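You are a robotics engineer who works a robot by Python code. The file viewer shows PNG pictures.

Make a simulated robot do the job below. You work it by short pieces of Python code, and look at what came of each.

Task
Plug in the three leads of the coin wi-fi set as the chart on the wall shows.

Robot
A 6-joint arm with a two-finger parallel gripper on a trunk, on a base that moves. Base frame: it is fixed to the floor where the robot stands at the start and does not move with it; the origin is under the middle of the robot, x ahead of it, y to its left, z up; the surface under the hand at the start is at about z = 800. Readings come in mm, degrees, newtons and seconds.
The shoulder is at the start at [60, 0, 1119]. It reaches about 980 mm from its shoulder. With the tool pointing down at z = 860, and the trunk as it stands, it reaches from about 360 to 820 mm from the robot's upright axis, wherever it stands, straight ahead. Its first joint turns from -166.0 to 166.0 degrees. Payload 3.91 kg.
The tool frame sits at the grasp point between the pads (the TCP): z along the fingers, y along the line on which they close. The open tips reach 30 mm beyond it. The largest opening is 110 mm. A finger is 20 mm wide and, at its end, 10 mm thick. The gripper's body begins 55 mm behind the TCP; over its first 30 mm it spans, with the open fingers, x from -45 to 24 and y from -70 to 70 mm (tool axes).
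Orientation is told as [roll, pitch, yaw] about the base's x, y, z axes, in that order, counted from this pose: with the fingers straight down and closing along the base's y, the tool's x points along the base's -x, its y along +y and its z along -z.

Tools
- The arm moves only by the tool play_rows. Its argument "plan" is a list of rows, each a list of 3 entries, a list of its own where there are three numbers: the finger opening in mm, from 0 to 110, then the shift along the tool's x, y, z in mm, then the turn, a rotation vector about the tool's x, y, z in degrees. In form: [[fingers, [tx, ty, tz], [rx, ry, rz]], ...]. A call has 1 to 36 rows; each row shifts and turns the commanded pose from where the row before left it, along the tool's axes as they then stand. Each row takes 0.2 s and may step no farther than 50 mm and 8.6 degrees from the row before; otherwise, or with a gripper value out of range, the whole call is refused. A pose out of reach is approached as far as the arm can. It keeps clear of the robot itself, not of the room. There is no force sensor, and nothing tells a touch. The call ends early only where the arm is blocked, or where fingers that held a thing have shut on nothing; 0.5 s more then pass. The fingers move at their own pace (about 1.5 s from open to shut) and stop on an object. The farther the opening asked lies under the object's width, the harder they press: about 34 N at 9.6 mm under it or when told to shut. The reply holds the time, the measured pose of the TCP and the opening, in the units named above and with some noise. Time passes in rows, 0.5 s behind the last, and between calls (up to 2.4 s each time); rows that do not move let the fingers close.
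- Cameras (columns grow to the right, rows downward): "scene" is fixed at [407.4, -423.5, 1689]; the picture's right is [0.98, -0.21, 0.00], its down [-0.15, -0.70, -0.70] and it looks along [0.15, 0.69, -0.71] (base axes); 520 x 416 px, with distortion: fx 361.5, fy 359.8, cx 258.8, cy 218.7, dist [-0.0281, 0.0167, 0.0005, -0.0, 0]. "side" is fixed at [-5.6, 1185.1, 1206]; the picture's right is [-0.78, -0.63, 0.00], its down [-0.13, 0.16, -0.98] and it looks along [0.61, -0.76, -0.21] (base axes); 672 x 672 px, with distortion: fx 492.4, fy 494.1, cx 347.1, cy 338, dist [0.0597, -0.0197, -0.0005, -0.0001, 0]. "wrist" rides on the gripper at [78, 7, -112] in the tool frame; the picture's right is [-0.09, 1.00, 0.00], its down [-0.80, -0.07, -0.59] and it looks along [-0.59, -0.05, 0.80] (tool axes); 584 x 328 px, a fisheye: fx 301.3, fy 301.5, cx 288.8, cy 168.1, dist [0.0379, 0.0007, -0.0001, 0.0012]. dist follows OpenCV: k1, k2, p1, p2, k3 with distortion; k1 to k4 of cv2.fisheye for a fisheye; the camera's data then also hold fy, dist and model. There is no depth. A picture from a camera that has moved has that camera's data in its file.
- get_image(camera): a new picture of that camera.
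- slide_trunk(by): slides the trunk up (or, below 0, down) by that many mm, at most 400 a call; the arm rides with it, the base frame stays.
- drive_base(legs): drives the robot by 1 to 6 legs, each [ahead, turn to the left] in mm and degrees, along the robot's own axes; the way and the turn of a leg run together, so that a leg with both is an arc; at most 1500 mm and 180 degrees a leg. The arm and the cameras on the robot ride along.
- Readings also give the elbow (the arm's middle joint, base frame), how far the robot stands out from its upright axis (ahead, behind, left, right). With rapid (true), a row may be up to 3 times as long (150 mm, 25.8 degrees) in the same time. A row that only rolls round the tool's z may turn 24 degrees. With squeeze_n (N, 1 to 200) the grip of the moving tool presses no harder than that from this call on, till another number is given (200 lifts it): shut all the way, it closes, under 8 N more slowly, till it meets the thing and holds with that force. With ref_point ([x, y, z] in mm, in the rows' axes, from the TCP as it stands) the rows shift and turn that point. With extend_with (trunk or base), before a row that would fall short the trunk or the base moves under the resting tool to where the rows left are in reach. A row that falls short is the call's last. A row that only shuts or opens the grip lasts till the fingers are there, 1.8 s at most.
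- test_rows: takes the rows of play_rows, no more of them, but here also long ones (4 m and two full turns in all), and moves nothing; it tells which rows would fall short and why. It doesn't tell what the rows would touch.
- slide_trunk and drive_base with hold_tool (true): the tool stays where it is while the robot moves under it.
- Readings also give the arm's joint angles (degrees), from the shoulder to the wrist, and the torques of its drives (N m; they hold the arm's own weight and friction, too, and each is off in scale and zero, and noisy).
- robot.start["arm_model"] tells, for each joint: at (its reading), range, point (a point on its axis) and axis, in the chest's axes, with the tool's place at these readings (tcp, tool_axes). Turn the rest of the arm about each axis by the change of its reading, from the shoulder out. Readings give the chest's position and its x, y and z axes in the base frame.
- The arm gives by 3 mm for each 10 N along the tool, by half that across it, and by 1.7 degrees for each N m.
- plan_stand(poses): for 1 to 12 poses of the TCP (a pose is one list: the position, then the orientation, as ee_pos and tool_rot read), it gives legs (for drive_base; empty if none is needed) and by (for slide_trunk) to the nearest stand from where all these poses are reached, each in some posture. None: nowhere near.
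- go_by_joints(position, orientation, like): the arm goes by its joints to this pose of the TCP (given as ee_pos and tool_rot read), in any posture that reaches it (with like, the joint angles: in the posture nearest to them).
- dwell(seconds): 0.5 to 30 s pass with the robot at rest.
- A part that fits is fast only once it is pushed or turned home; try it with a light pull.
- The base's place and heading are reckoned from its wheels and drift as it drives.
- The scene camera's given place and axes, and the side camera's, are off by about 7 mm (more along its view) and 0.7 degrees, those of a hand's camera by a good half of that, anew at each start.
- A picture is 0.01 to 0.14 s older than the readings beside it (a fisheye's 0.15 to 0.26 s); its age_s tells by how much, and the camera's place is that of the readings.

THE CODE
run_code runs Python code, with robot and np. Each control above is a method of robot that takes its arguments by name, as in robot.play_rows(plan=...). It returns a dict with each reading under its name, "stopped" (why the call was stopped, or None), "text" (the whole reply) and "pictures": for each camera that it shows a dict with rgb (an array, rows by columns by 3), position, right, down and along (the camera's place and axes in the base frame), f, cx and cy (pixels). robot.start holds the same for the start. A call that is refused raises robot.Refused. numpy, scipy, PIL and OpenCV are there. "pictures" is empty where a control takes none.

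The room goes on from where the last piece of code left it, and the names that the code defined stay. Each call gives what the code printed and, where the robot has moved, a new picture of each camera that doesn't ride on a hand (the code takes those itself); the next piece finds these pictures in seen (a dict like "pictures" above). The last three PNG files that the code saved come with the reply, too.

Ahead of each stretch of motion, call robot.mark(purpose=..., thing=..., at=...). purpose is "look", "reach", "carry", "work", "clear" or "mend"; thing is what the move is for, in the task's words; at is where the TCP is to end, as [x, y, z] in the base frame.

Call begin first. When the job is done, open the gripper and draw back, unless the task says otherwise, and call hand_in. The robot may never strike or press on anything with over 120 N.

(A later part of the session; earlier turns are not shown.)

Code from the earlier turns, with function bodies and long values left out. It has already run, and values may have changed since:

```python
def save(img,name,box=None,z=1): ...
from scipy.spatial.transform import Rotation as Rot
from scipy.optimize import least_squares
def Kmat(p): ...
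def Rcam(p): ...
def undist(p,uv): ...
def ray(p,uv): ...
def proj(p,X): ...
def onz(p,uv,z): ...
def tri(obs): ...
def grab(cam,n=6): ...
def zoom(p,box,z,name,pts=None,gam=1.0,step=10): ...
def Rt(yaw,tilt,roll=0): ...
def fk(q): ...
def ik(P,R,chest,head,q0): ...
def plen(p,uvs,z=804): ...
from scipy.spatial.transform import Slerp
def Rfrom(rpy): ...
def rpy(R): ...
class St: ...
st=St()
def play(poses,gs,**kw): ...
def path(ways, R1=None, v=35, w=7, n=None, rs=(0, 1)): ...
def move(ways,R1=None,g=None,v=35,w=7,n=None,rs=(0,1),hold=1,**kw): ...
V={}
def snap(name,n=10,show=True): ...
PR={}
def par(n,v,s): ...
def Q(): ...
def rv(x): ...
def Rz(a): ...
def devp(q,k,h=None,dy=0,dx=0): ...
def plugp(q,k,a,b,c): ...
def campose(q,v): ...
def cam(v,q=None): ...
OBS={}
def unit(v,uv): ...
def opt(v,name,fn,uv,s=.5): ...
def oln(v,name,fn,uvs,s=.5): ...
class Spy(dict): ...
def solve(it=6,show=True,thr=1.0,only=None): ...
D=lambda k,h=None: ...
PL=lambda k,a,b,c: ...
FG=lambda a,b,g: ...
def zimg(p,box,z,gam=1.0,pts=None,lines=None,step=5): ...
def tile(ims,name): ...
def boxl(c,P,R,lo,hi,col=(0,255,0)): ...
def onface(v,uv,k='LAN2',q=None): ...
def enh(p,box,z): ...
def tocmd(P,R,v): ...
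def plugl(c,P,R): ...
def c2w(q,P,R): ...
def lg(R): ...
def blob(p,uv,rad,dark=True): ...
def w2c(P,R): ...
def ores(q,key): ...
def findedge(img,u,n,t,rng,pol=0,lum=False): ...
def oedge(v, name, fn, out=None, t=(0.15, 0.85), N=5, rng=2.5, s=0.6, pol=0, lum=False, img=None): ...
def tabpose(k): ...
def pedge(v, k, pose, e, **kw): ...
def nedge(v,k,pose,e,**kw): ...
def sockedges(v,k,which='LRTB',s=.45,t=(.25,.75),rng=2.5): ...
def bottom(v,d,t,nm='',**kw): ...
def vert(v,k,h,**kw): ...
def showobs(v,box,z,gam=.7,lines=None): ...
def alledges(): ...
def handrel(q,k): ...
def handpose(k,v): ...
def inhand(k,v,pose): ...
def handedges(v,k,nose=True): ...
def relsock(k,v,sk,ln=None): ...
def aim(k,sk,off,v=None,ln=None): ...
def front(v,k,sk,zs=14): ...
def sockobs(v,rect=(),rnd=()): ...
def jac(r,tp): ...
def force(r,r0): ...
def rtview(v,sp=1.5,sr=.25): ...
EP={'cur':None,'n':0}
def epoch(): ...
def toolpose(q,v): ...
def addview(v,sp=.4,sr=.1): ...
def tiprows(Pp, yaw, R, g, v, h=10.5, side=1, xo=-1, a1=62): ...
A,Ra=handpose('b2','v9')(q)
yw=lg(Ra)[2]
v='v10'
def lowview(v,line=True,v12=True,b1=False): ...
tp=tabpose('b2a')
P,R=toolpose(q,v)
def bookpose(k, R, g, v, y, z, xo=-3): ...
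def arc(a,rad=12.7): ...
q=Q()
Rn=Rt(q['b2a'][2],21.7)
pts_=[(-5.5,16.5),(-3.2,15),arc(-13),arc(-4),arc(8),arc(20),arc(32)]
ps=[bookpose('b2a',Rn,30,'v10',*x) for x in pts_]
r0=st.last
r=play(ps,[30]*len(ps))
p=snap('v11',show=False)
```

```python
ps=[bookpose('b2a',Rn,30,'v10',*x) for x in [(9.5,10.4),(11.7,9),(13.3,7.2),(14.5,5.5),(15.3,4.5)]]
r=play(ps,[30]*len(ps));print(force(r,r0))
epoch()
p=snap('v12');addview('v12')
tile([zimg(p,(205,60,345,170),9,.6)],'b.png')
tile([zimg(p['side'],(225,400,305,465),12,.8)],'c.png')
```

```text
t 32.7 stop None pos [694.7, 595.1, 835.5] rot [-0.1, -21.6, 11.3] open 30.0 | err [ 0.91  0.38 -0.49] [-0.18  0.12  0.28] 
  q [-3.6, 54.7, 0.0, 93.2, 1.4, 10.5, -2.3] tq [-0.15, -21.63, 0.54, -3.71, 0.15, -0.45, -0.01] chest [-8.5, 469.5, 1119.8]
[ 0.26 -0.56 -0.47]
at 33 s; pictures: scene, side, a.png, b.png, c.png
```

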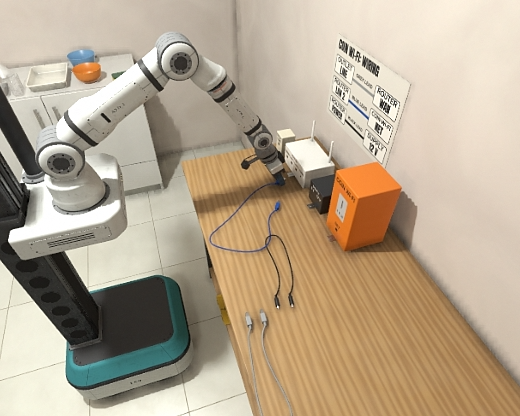

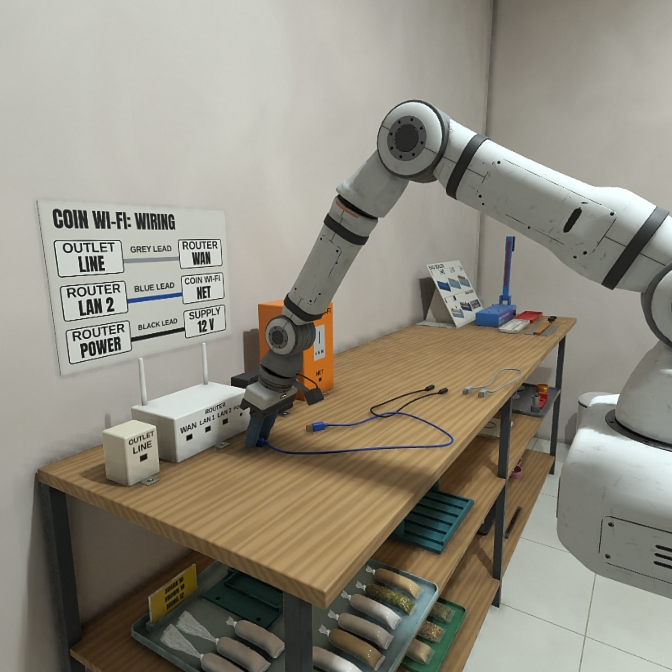

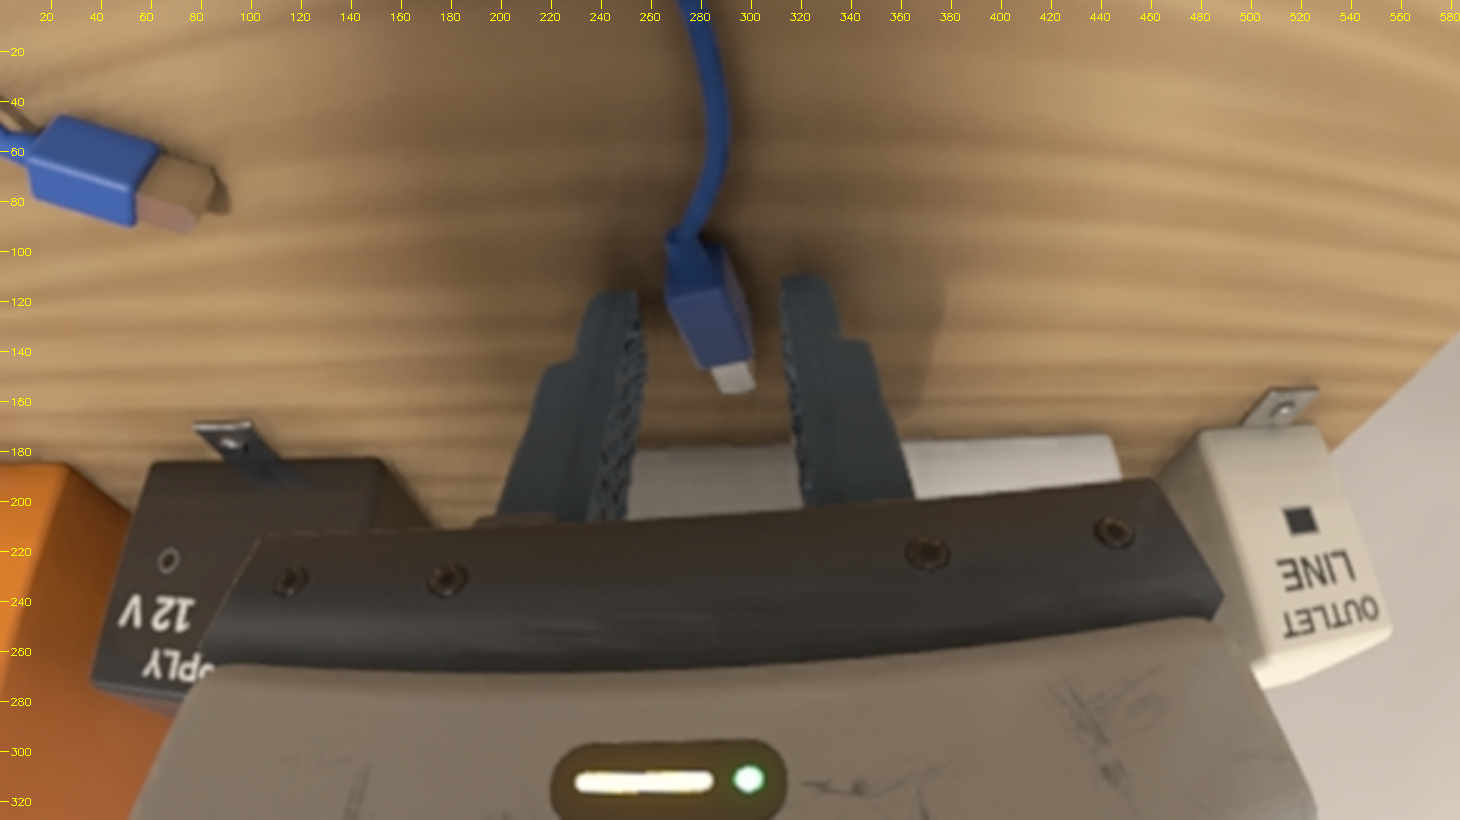

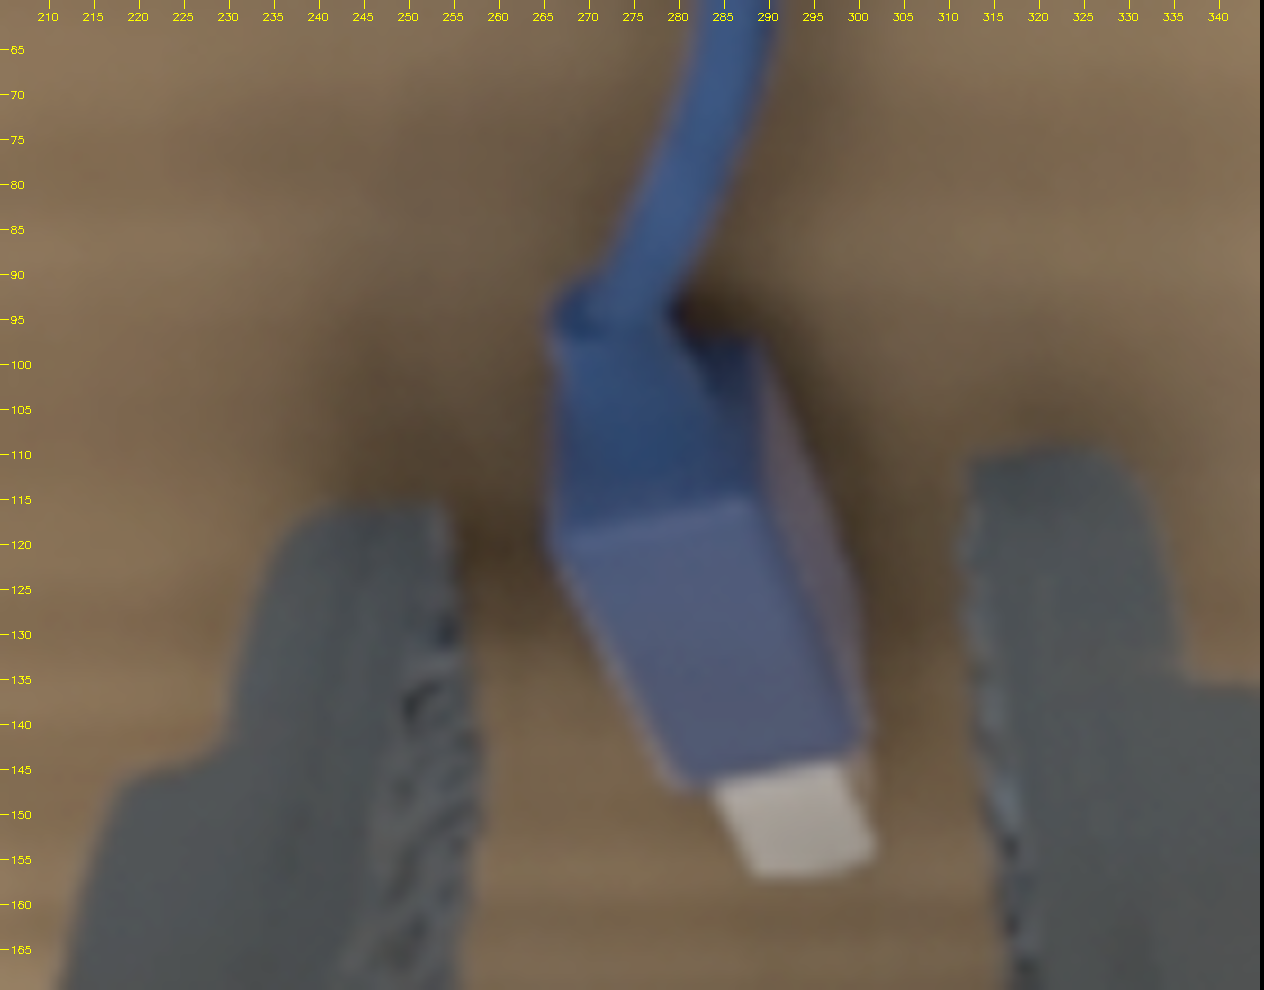

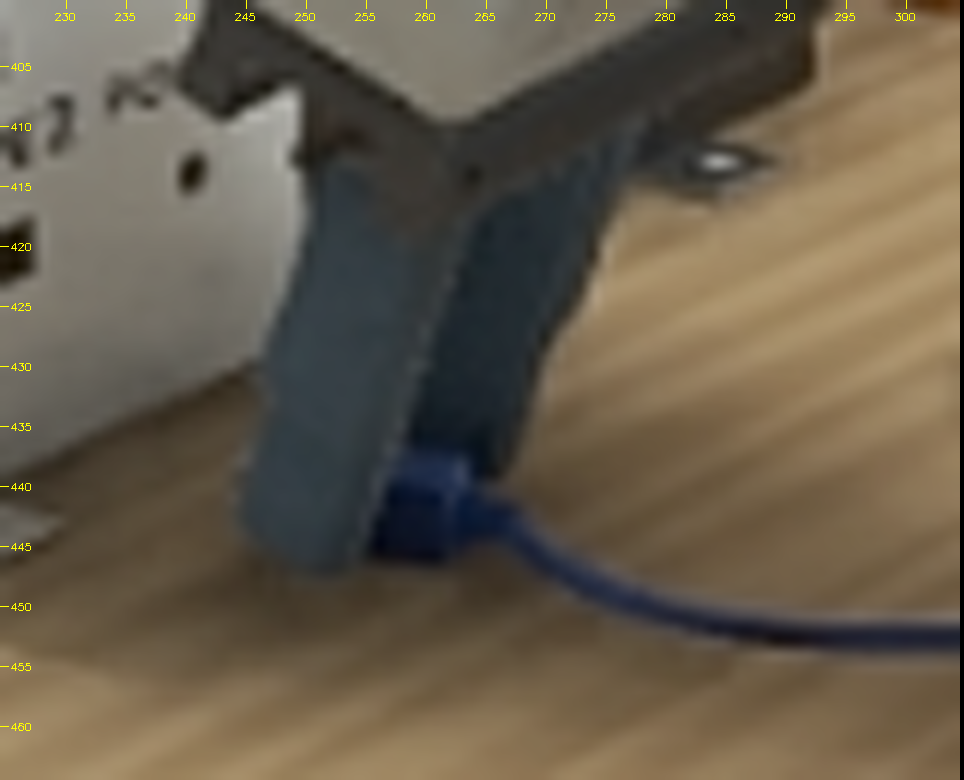

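```python
lowview('v12',b1=True)
PR['ev11'][2][:]=[2,2,4,.6,.6,.6];PR['ev11'][0][:]=[-.8,0,3.3,-.4,-.3,.3];lowview('v11',b1=False)
par('b2b',[697,594,20],10);v='v12'
def corners(v,k,L,s=1):
    for a,b,c_,x,y in L: opt(v,(k,a,b,c_),(lambda q,a=a,b=b,c_=c_:plugp(q,k,a*.975,b*.96,.02+.96*c_)),(x,y),s)
corners(v,'b2b',[(-1,1,0,288.5,96.8),(-1,-1,1,265,119),(-1,1,1,288.5,114.8),(1,1,1,300.5,143.2),(1,-1,1,279.7,147.6)])
solve(it=3,only=['b2b','ev11'],thr=3)
tp=tabpose('b2b')
for e in[(0,-1,1),(1,0,1),(0,1,-1)]: pedge(v,'b2b',tp,e)
nedge(v,'b2b',tp,(0,1,1),t=(.45,.8),N=3);nedge(v,'b2b',tp,(0,-1,1),t=(.45,.8),N=3)
solve(it=3,only=['b2b','ev12','ep2'],thr=3)
def fitpose(c,L,x0,prior=None):
    # x: centre xyz, yaw, pitch, roll (roll>0: top to the right)
    def RR(x): return Rot.from_euler('ZYX',x[3:6],degrees=True).as_matrix()
    def f(x):
        r=(proj(c,x[:3]+np.array([l[0] for l in L])@RR(x).T)-np.array([l[1] for l in L])).ravel()
        return np.r_[r,prior(x)] if prior else r
    s=least_squares(f,x0);return s.x,RR(s.x),s.fun
q=Q();z0=q['z0'][0]
L=[((-12.2,-5.8,6.6),(244.5,98)),((-12.2,5.8,6.6),(261.3,106.5)),((-12.2,5.8,-6.6),(278,91.3)),((12.2,5.8,6.6),(267,135.6)),((12.2,5.8,-6.6),(283,122)),((25,3.8,5.6),(268.5,146.5)),((25,3.8,-5.6),(281.5,133.7))]
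x,Rp,res=fitpose(cam('v11'),L,[696,594,809,11,0,40],lambda x:[5*(x[2]-z0-6*np.sin(np.radians(x[5]))-6.85*np.cos(np.radians(x[5]))),2*x[4]]);print(x,res)
P,R=toolpose(q,'v11');print('corner in plug frame',Rp.T@(P+R@[9.6,-15.15,30]-x[:3]),'pivot shift',Rz(q['b2a'][2]).T@(x[:3]+Rp@[0,-6,-6.85]-plugp(q,'b2a',0,-1,0)))
P,R=toolpose(q,'v12');print('corner now',Rz(q['b2b'][2]).T@(P+R@[9.6,-15,30]-plugp(q,'b2b',0,0,0)))
```

```text
ev11 [-0.1  -0.22  4.22 -0.19 -0.17  0.46] +- [0.4  1.24 0.71 0.15 0.4  0.26]
b2b [699.75 595.73  21.72] +- [0.58 0.54 1.13]
ep2 [-0.59 -1.04  0.3  -0.03 -0.01  0.13] +- [0.47 0.57 0.41 0.05 0.06 0.1 ]
ev12 [-0.04 -0.07  0.1  -0.08 -0.02  0.06] +- [0.39 0.39 0.35 0.07 0.09 0.09]
b2b [699.83 595.8   21.92] +- [0.49 0.49 0.44]
[697.8  591.98 809.57  11.39   0.15  41.42] [ 0.25 -0.63 -0.42 -0.05  0.01 -0.02  0.51  0.5  -0.46 -0.45  0.58 -0.03
 -0.46  0.87 -0.04  0.31]
corner in plug frame [-2.45 -0.3   7.38] pivot shift [-0.34 -1.63 -0.01]
corner now [ -8.09 -13.77   4.41]
at 33 s; pictures: none, as the robot has not moved
```

```python
def Rr(yaw,tilt,roll): return Rz(yaw)@rv([roll,0,0])@Rt(0,tilt)
def link(al,eps=3.5,pre=1.0):
    a=np.radians(al);y=13.7*np.sin(a)-eps*np.cos(a);z=13.7*np.cos(a)+eps*np.sin(a);return y,z-pre
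k='b2b';q=Q();Rn=Rr(q[k][2],21.7,-15);G=19;XO=-7.5
Pa,Ra=bookpose(k,Rn,G,'v12',-3.3,17.5,XO)
print(ik(Pa,Ra,np.array([-8.5,469.5,1119]),6.67,np.array(st.last['joint angles'])))
robot.mark(purpose="mend",thing="roll the blue plug onto its flat side and catch it",at=bookpose(k,Rn,G,'v12',*link(58),XO)[0].tolist())
ps=path([st.P+[0,0,16],Pa+[0,0,3],Pa],Ra,n=6)
r=play(ps+[ps[-1]],[30,30,G,G,G,G,G])
p=snap('v13',show=False);addview('v13');v='v13'
for e in[(0,1,-1),(1,0,1)]: pedge(v,k,tabpose(k),e,t=(.55,.85),N=3)
q=Q();tile([showobs(v,(215,60,335,170),9,.6,lines=plugl(cam(v),*tabpose(k)(q)))],'b.png')
```

```text
(array([ -8.39,  53.41,   0.  ,  95.58, -57.47,  13.36,  44.96]), np.float64(3.956831094351108e-12))
t 34.3 stop None pos [686.3, 606.8, 845.1] rot [-16.3, -20.9, 27.7] open 18.7 | err [-0.53  0.65 -0.46] [-0.31 -0.1   0.13] 
  q [-8.5, 53.5, 0.0, 95.7, -58.9, 13.5, 46.3] tq [-0.66, -21.56, 0.42, -3.65, -0.18, -0.01, 0.03] chest [-8.5, 469.5, 1119.8]
at 34 s; pictures: scene, side, b.png
```

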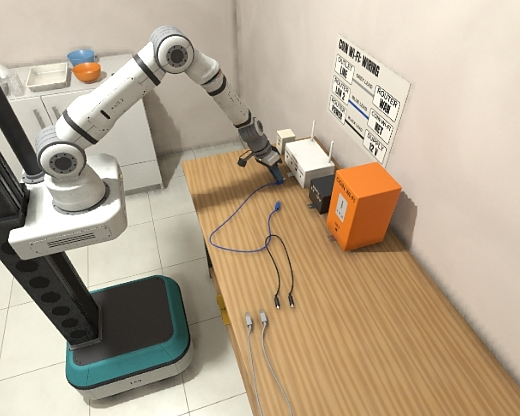

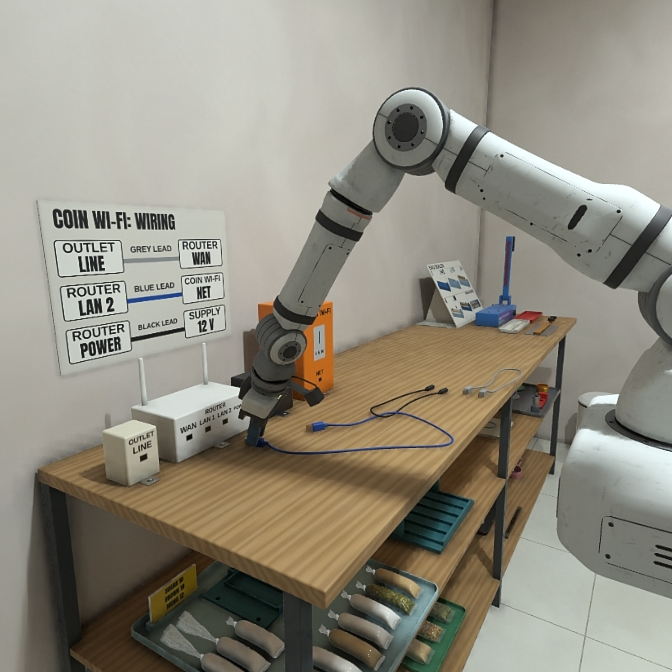

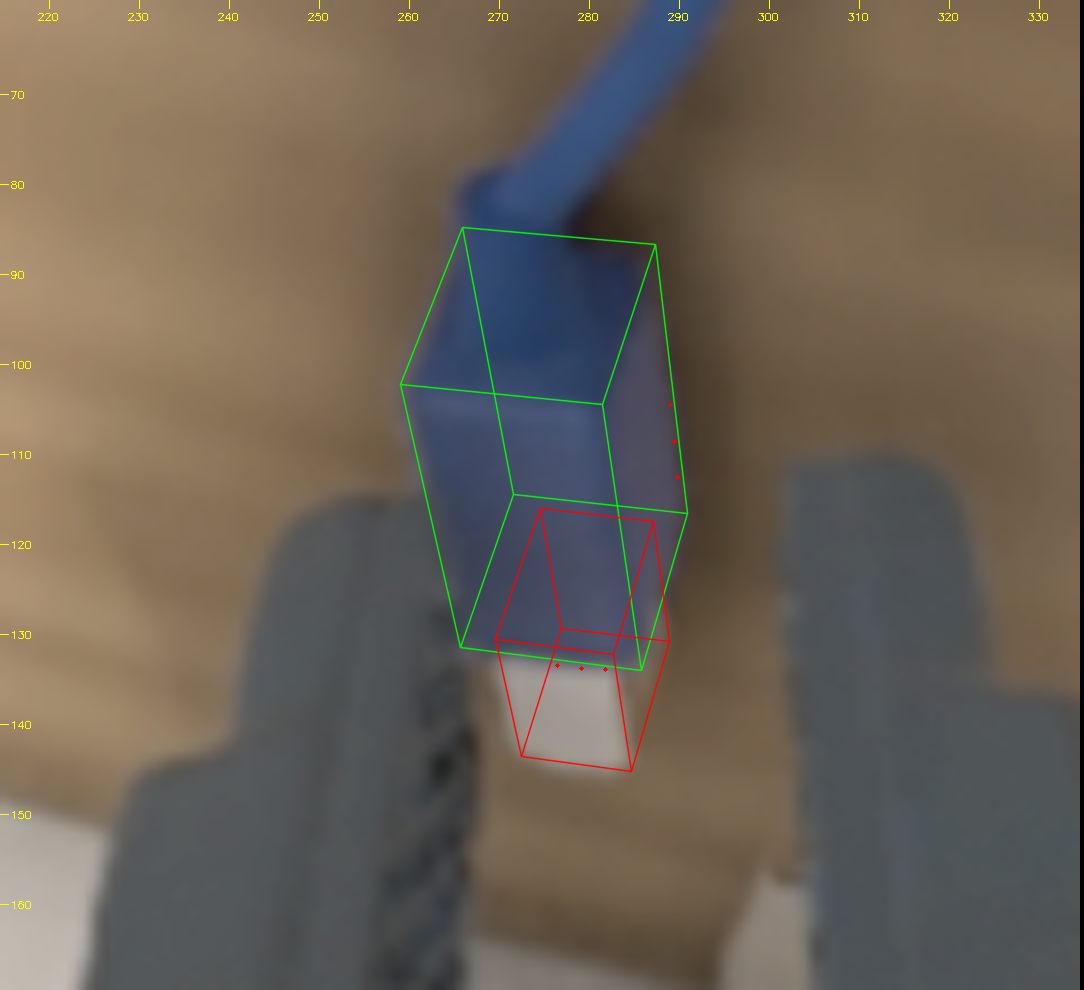

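```python
pedge(v,k,tabpose(k),(-1,0,-1),t=(.7,.9),N=2);nedge(v,k,tabpose(k),(0,1,1),t=(.45,.8),N=3);nedge(v,k,tabpose(k),(0,-1,1),t=(.45,.8),N=3);solve(it=2,only=['ev13'],thr=3)
r0=st.last
pts_=[(-3.5,14.8),(-3.5,12.9)]+[link(a,3.5,.8) for a in(10,22,34,46,58)]
ps=[bookpose(k,Rn,18.7,'v13',*x,XO) for x in pts_]
r=play(ps,[G]*len(ps));print(force(r,r0))
p=snap('v14',show=False);addview('v14',2,.3)
tile([zimg(p,(215,70,335,180),9,.6)],'b.png')
tile([zimg(p['side'],(225,400,305,465),12,.8)],'c.png')
```

```text
ev13 [-0.15 -0.04 -0.24 -0.    0.01  0.  ] +- [0.36 0.3  0.33 0.1  0.1  0.1 ]
t 36.0 stop None pos [691.3, 593.1, 837.0] rot [-16.2, -20.9, 27.5] open 18.7 | err [-0.73 -0.84 -1.07] [-0.15 -0.02 -0.09] 
  q [-7.1, 54.4, 0.0, 95.1, -59.8, 12.7, 46.0] tq [-0.56, -21.7, 0.38, -3.29, -0.08, -0.12, -0.03] chest [-8.4, 469.5, 1119.7]
[-0.73  0.15  0.36]
at 36 s; pictures: scene, side, b.png, c.png
```

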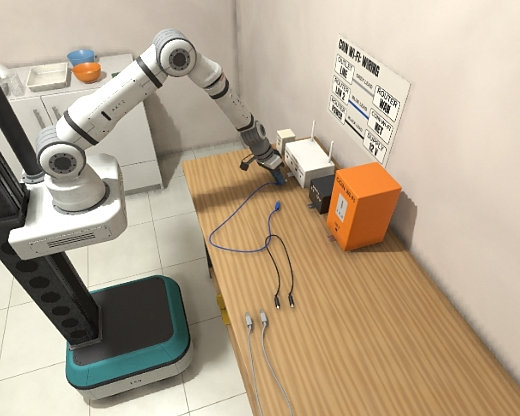

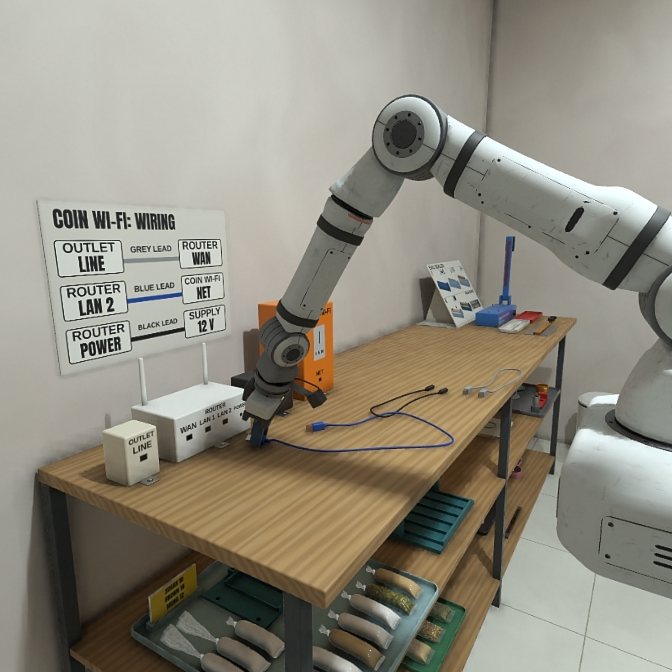

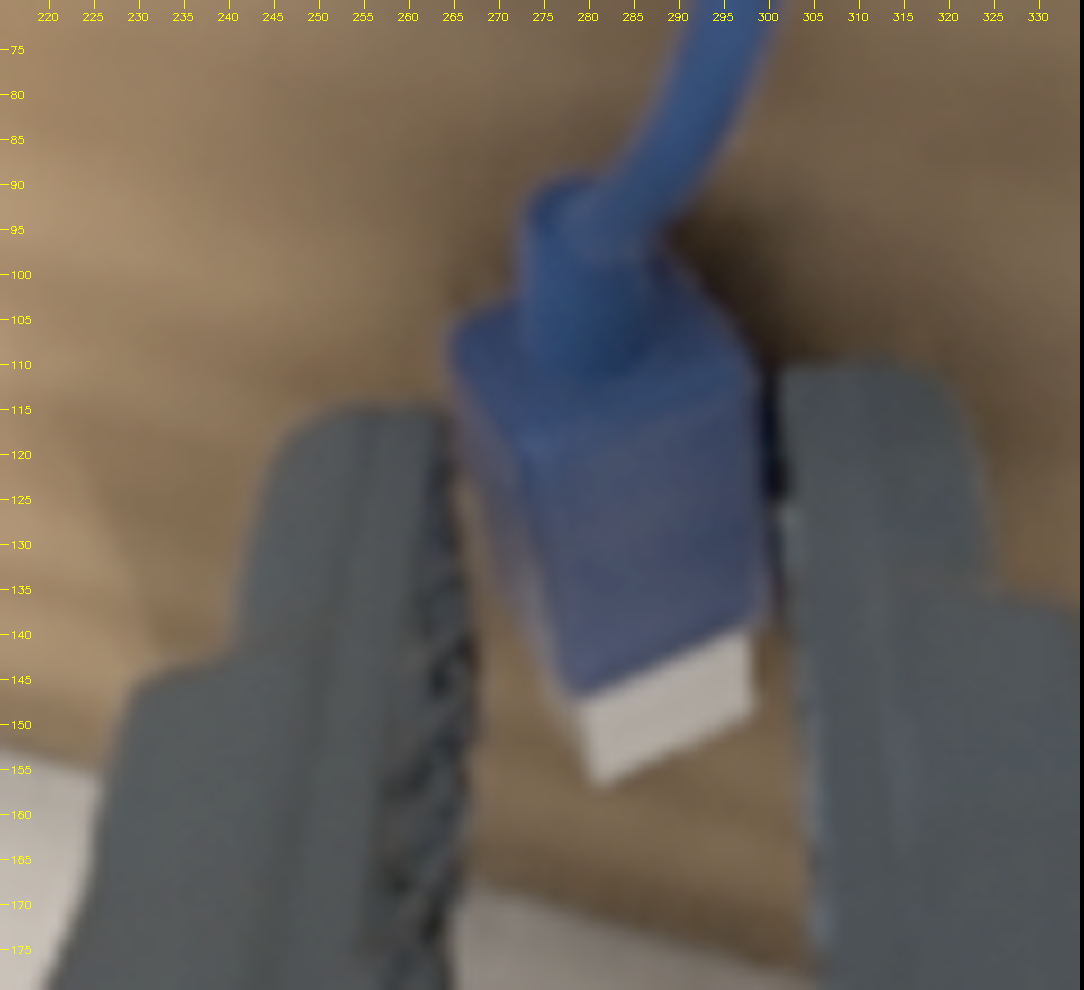

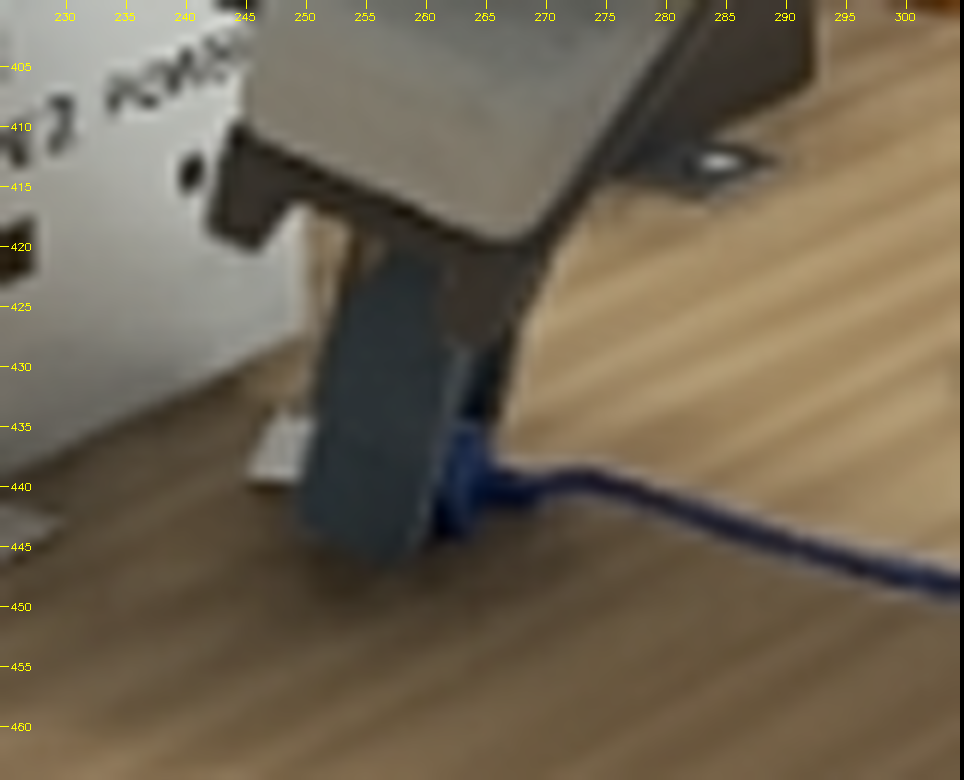

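```python
L=[((-12.2,-5.8,6.6),(264.3,106.3)),((-12.2,5.8,6.6),(274.3,119)),((-12.2,5.8,-6.6),(298.7,110.5)),((12.2,5.8,6.6),(278.3,147.8)),((12.2,5.8,-6.6),(300.3,138.3)),((25,3.8,5.6),(281,157.3)),((25,3.8,-5.6),(298.6,148.7))]
q=Q()
x,Rp,res=fitpose(cam('v14'),L,[700,590,809,22,0,50],lambda x:[2*(x[2]-z0-6*np.sin(np.radians(x[5]))-6.85*np.cos(np.radians(x[5]))),.5*x[4]]);print(x,res)
P,R=toolpose(q,'v14')
for s_ in(-1,1): print('corner in plug frame',Rp.T@(P+R@[9.6,s_*9.6,30]-x[:3]),'h',(P+R@[9.6,s_*9.6,30])[2]-z0)
print('pivot shift',Rz(q[k][2]).T@(x[:3]+Rp@[0,-6,-6.85]-plugp(q,k,0,-1,0)))
Rh=R@Rt(0,21.7).T
for e in[(-6,6.85),(6,6.85),(6,-6.85),(-6,-6.85)]: print(e,Rh.T@(x[:3]+Rp@[-7,e[0],e[1]]-(P+R@[9.6,0,30])))
tile([zimg(p,(215,70,335,180),9,.6,lines=plugl(cam('v14'),x[:3],Rp))],'b.png')
```

```text
[701.21 589.3  809.48  21.11   0.98  50.25] [ 0.57 -1.02  0.06  1.   -0.81 -0.63  0.91  0.14 -0.35  0.19  0.37 -0.31
 -0.76  0.65  0.04  0.49]
corner in plug frame [-6.05 -5.6   7.74] h 9.761136900562747
corner in plug frame [-6.22  2.43 -9.69] h 4.79067525826872
pivot shift [-1.29  1.03 -0.  ]
(-6, 6.85) [-0.96 -8.95 -0.72]
(6, 6.85) [-0.69 -3.92 10.18]
(6, -6.85) [-0.7   8.52  4.45]
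(-6, -6.85) [-0.96  3.5  -6.45]
at 36 s; pictures: b.png
```

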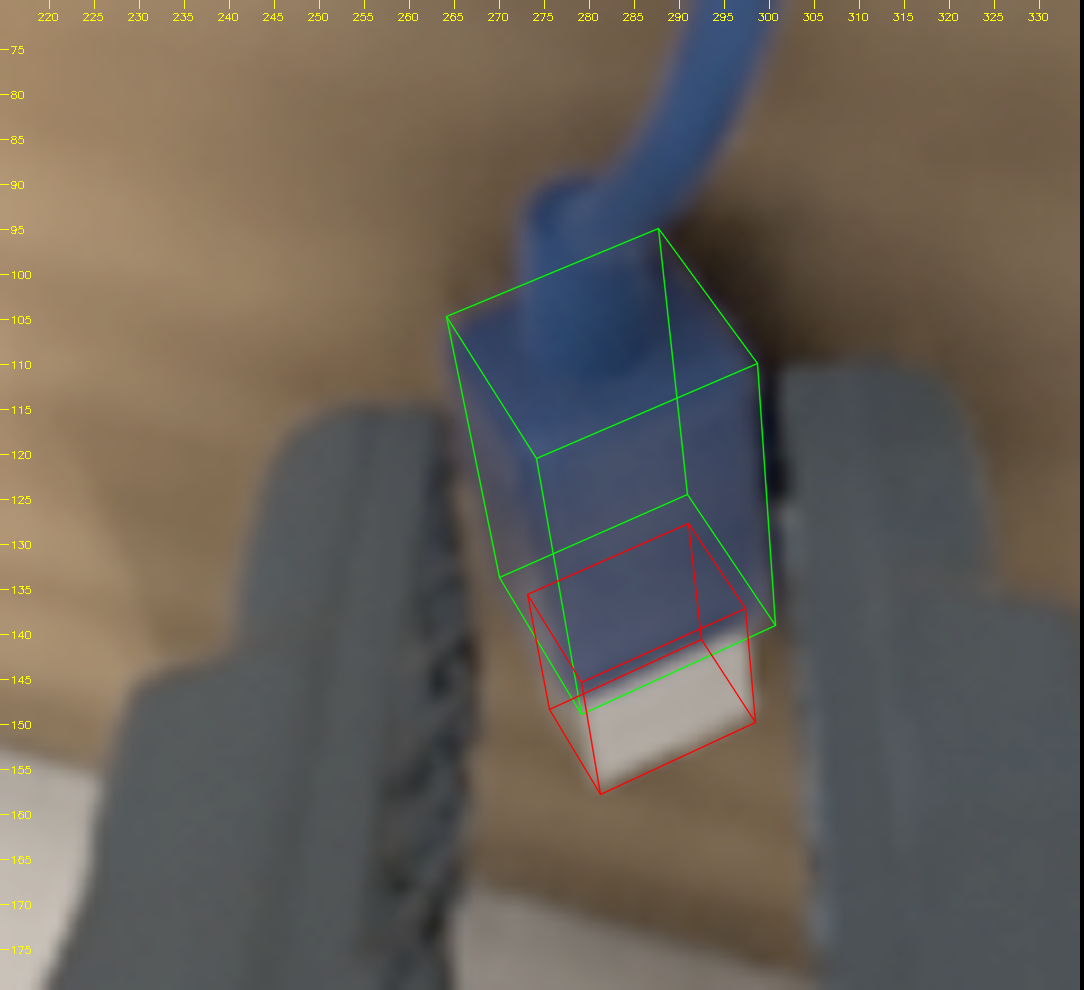

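```python
r=play([(st.P,st.R)],[0],squeeze_n=5);print(force(r,r0))
p=snap('v15',show=False);addview('v15',1,.2)
tile([zimg(p,(215,70,335,180),9,.6)],'b.png')
```

```text
t 36.8 stop None pos [691.5, 593.1, 837.4] rot [-16.2, -20.9, 27.5] open 14.9 | err [-0.53 -0.84 -0.67] [-0.15 -0.02 -0.09] 
  q [-7.1, 54.4, 0.0, 95.0, -59.3, 12.7, 45.5] tq [-0.52, -22.07, 0.54, -3.56, -0.12, -0.02, 0.0] chest [-8.6, 469.5, 1119.8]
[-0.72 -0.07  0.99]
at 37 s; pictures: scene, side, b.png
```

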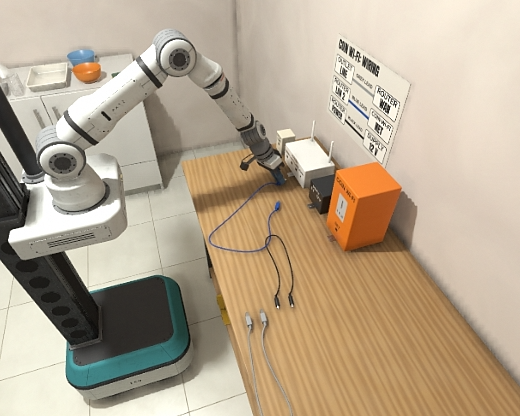

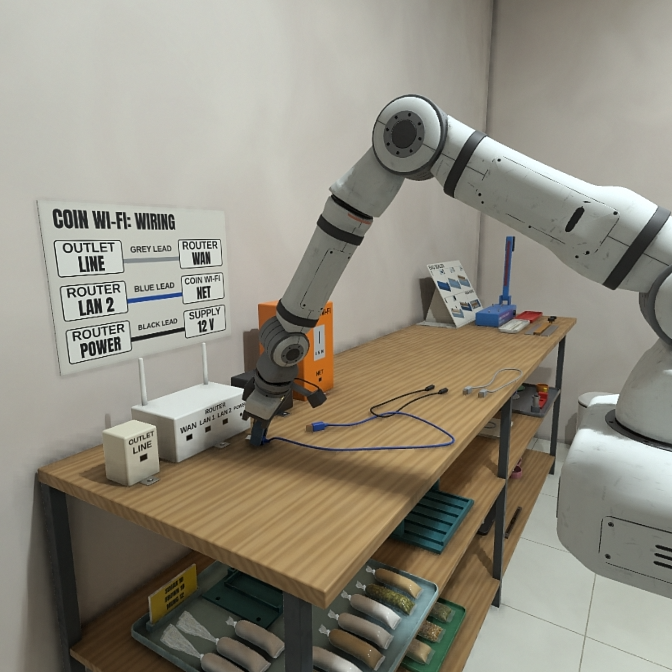

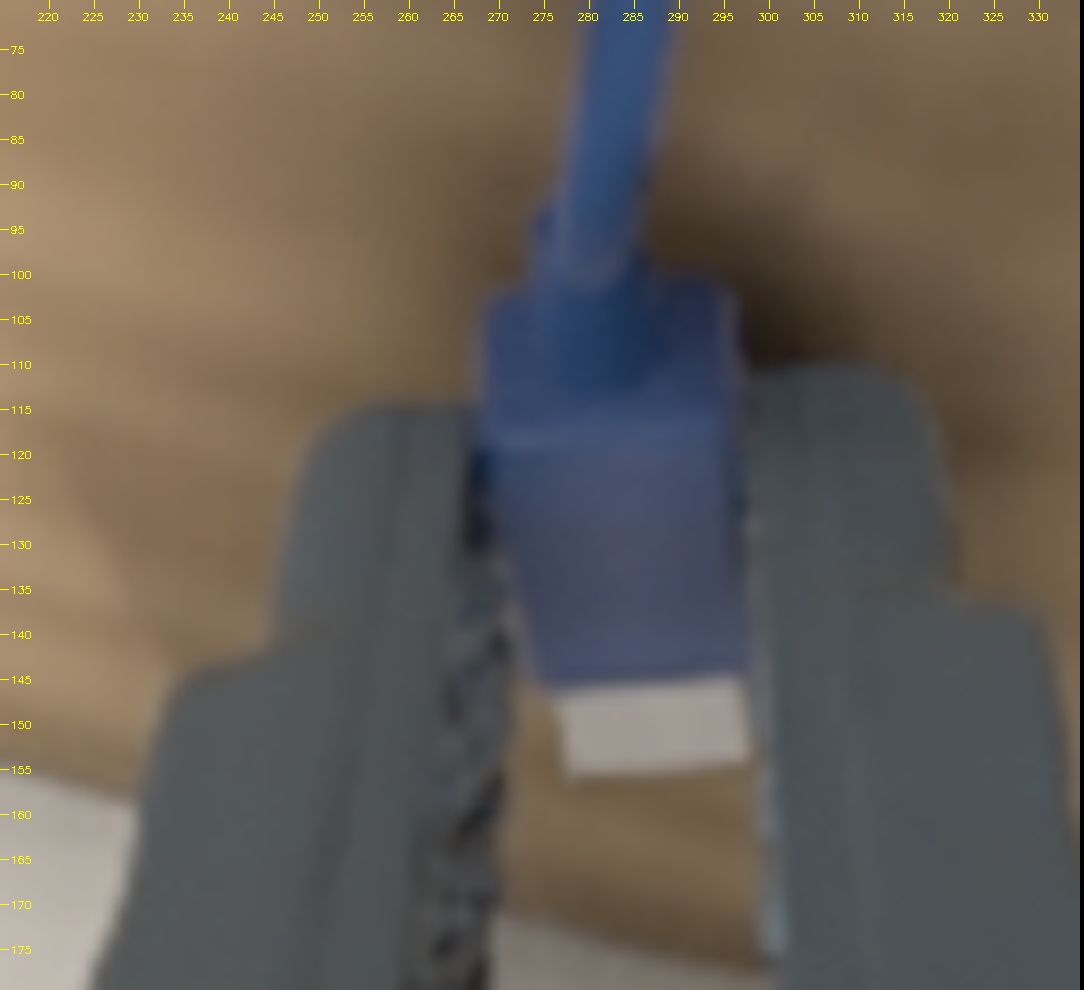

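```python
L=[((-12.2,-6.7,-5.8),(268.3,102.3)),((-12.2,6.7,-5.8),(295.7,100.2)),((-12.2,-6.7,5.8),(268.6,118.4)),((-12.2,6.7,5.8),(296,116)),((12.2,-6.7,5.8),(274,146.8)),((12.2,6.7,5.8),(298,144.7)),((25,-5.7,3.8),(277.5,155.7)),((25,5.7,3.8),(297.5,154))]
q=Q()
x,Rp,res=fitpose(cam('v15'),L,[700,590,809,22,0,-15],lambda x:[1*(x[2]-z0-7.9),.1*x[4],x[5]+15]);print(x,res)
P,R=toolpose(q,'v15');print('corner mid in plug frame',Rp.T@(P+R@[9.6,0,30]-x[:3]))
Cn=P+R@[9.6,0,30];R1=Rt(q[k][2],21.7)
C1=np.r_[x[:2],z0+.8]+Rz(q[k][2])@[-8,-1,0]
Pc,Rc=tocmd(C1-R1@[9.6,0,30],R1,'v15')
ps=[];sl=Slerp([0,1],Rot.from_matrix([st.R,Rc]));c0_=st.P+st.R@[9.6,0,30];c1_=Pc+Rc@[9.6,0,30];print(c1_-c0_)
for a,b in[(.2,.05),(.5,.2),(.8,.45),(1,.75),(1,1),(1,1)]:
    Rk=sl(a).as_matrix();ps.append((c0_+(c1_-c0_)*[a,a,b]-Rk@[9.6,0,30],Rk))
robot.mark(purpose="work",thing="seat the blue plug level in the grip",at=Pc.tolist())
r=play(ps,[0]*len(ps),squeeze_n=2.5);print(force(r,V['v12']['r']))
p=snap('v16',show=False);addview('v16',1.5,.25)
tile([zimg(p,(215,70,335,180),9,.6)],'b.png')
tile([zimg(p['side'],(225,400,305,465),12,.8)],'c.png')
```

```text
[702.9  590.08 808.88  20.97   0.41 -15.08] [ 0.95 -0.32 -1.23 -0.18  0.6   0.01 -0.39  0.41  0.35 -0.49 -0.26 -0.05
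  0.71  0.   -0.66  0.4   0.51  0.04 -0.08]
corner mid in plug frame [-8.01 -0.08 -1.26]
[ 0.32 -0.65 -6.47]
t 38.2 stop None pos [694.7, 584.3, 834.8] rot [0.2, -22.0, 21.7] open 14.9 | err [-0.67 -1.44  2.13] [ 0.24 -0.21  0.14] 
  q [-1.2, 54.9, 0.0, 92.7, 25.9, 12.3, -38.2] tq [0.09, -19.42, 0.76, -2.84, -0.02, -0.37, 0.0] chest [-8.8, 470.6, 1119.5]
[ 0.74 -0.37 -3.59]
at 38 s; pictures: scene, side, b.png, c.png
```

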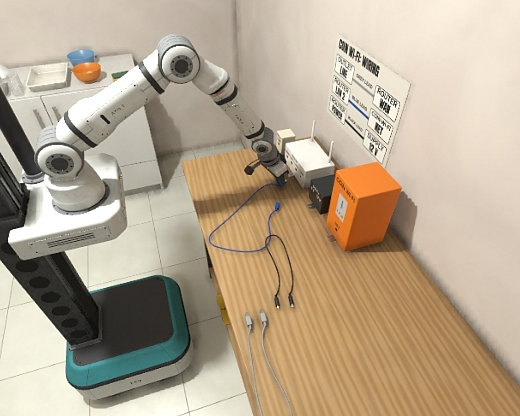

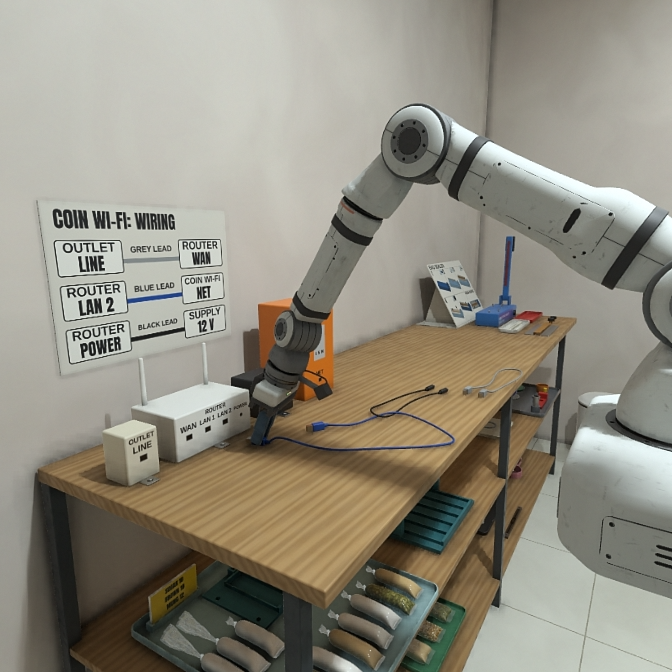

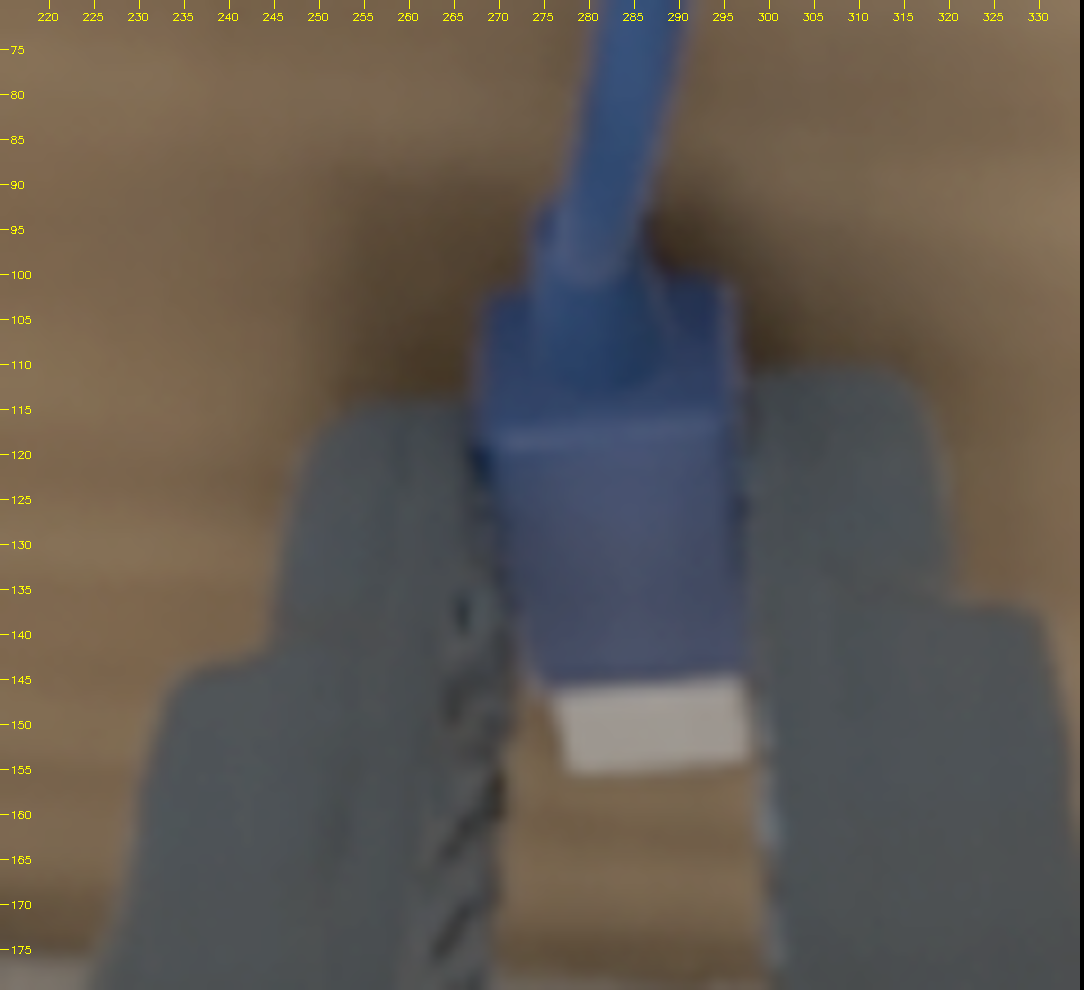

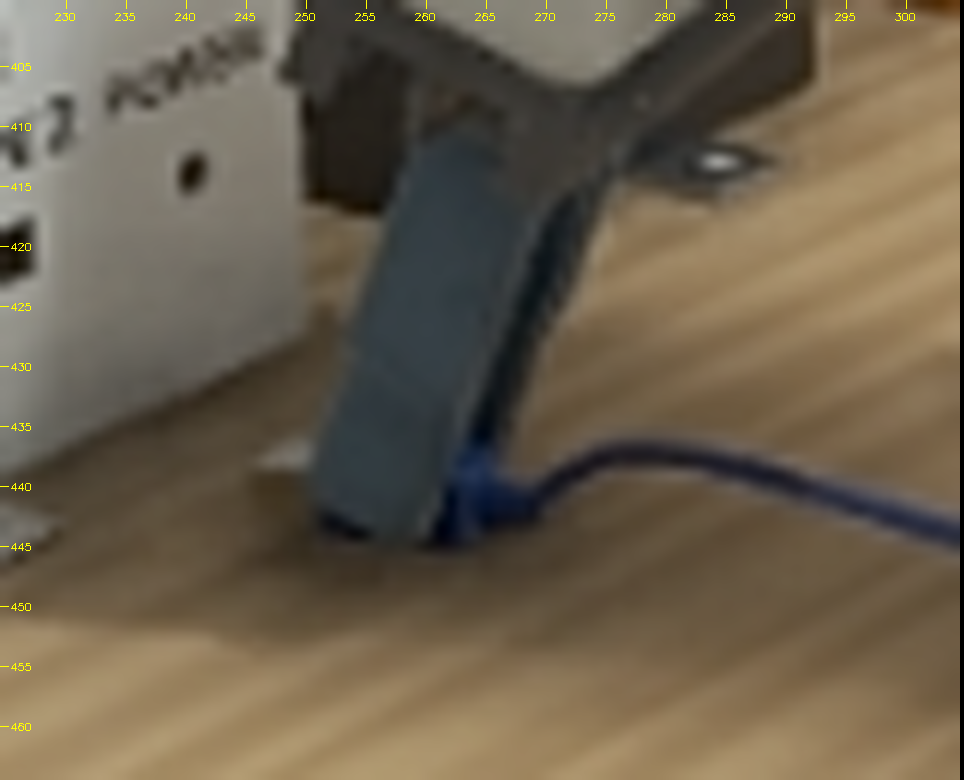

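```python
FLAT=set()
def dims(q,n,k): return q[n][[0,2,1]] if k in FLAT else q[n]
def pedge(v,k,pose,e,**kw):
    e=np.array(e);ax=(e==0)*1
    def fn(q):
        P,R=pose(q);r=q['rp'][0];h=dims(q,'plug',k)/2-r;return P+R@((e-ax)*h),P+R@((e+ax)*h),r
    oedge(v,(k,tuple(e.tolist())),fn,pose(Q())[1]@e,**kw)
def nedge(v,k,pose,e,**kw):
    e=np.array(e);ax=(e==0)*1
    def fn(q):
        P,R=pose(q);r=q['ch'][0] if e[0] else .2;h=dims(q,'nose',k)/2-r;o=np.array([q['plug'][0]/2+q['nose'][0]/2,0,0]);return P+R@(o+(e-ax)*h),P+R@(o+(e+ax)*h),r
    oedge(v,(k,'n',tuple(e.tolist())),fn,pose(Q())[1]@e,**kw)
def plugl(c,P,R,k=None):
    q=Q();h=dims(q,'plug',k)/2;n=dims(q,'nose',k);return boxl(c,P,R,-h,h)+boxl(c,P,R,[h[0],-n[1]/2,-n[2]/2],[h[0]+n[0],n[1]/2,n[2]/2],(255,0,0))
def front(v,k,sk):
    q=Q();A,Ra=handpose(k,v)(q);c=cam(v);cs=cam('side');cs['rgb']=V[v]['side']['rgb'];u=proj(cs,devp(q,sk))[0].astype(int)
    box=(u[0]-12,u[1]-14,u[0]+32,u[1]+16)
    a=zimg(cs,box,12,.8);b=zimg(cs,box,12,.8,lines=plugl(cs,A,Ra,k))
    tile([zimg(c,(257,88,315,188),8,.7),showobs(v,(257,88,315,188),8,.7,lines=plugl(c,A,Ra,k)),np.vstack([a,b])],'b.png')
def flatedges(v,k,rng=2.5,nose=True):
    hp=handpose(k,v);pedge(v,k,hp,(1,0,1),t=(.25,.8),N=4,rng=rng)
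    pedge(v,k,hp,(-1,0,-1),t=(.08,.9),N=2,rng=rng)
    if nose:
        nedge(v,k,hp,(1,0,1),N=4,t=(.2,.8),rng=rng);nedge(v,k,hp,(0,-1,1),N=2,t=(.55,.8),rng=2,lum=True)
def flathand(k,v,t0):
    FLAT.add(k);q=Q();P,R=toolpose(q,v)
    par('h'+k,[t0[0],.2,t0[2],-rpy(R)[1],0],[5,.3,5,3,.3])
    def f(q):
        A,Ra=handpose(k,v)(q);return np.array([(A[2]-q['z0'][0]-6)/.2,np.degrees(Ra[2,0])/.7])/2.5
    OBS[(v,'grasp')]=('g',f,None,1/2.5,None)
v='v16';PR['ev16'][2][:]=[1.5,1.5,3,.3,.3,.3];PR['ev16'][0][:]=[0,-.5,2.6,0,0,0]
lowview(v,b1=True)
P,R=toolpose(Q(),'v15');flathand('B2',v,R.T@(x[:3]-P))
for i in range(2): flatedges(v,'B2');solve(it=2,show=i,only=['ev16','hB2','plug','nose'],thr=2.5)
A,Ra=handpose('B2',v)(Q())
tile([showobs(v,(0,0,584,328),2.5,lines=plugl(cam(v),A,Ra,'B2'))],'a.png')
```

```text
plug [24.82 12.34 13.8 ] +- [0.21 0.09 0.21]
nose [13.18  8.1  12.06] +- [0.24 0.16 0.29]
ev16 [-0.57 -0.35  3.56  0.19 -0.14  0.16] +- [0.5  0.6  0.54 0.12 0.19 0.14]
hB2 [ 1.91  0.03 31.45 22.46 -0.07] +- [0.45 0.23 0.78 0.58 0.29]
  res ('v16', 'LINE') [ 4.81 -3.15]
at 38 s; pictures: a.png
```

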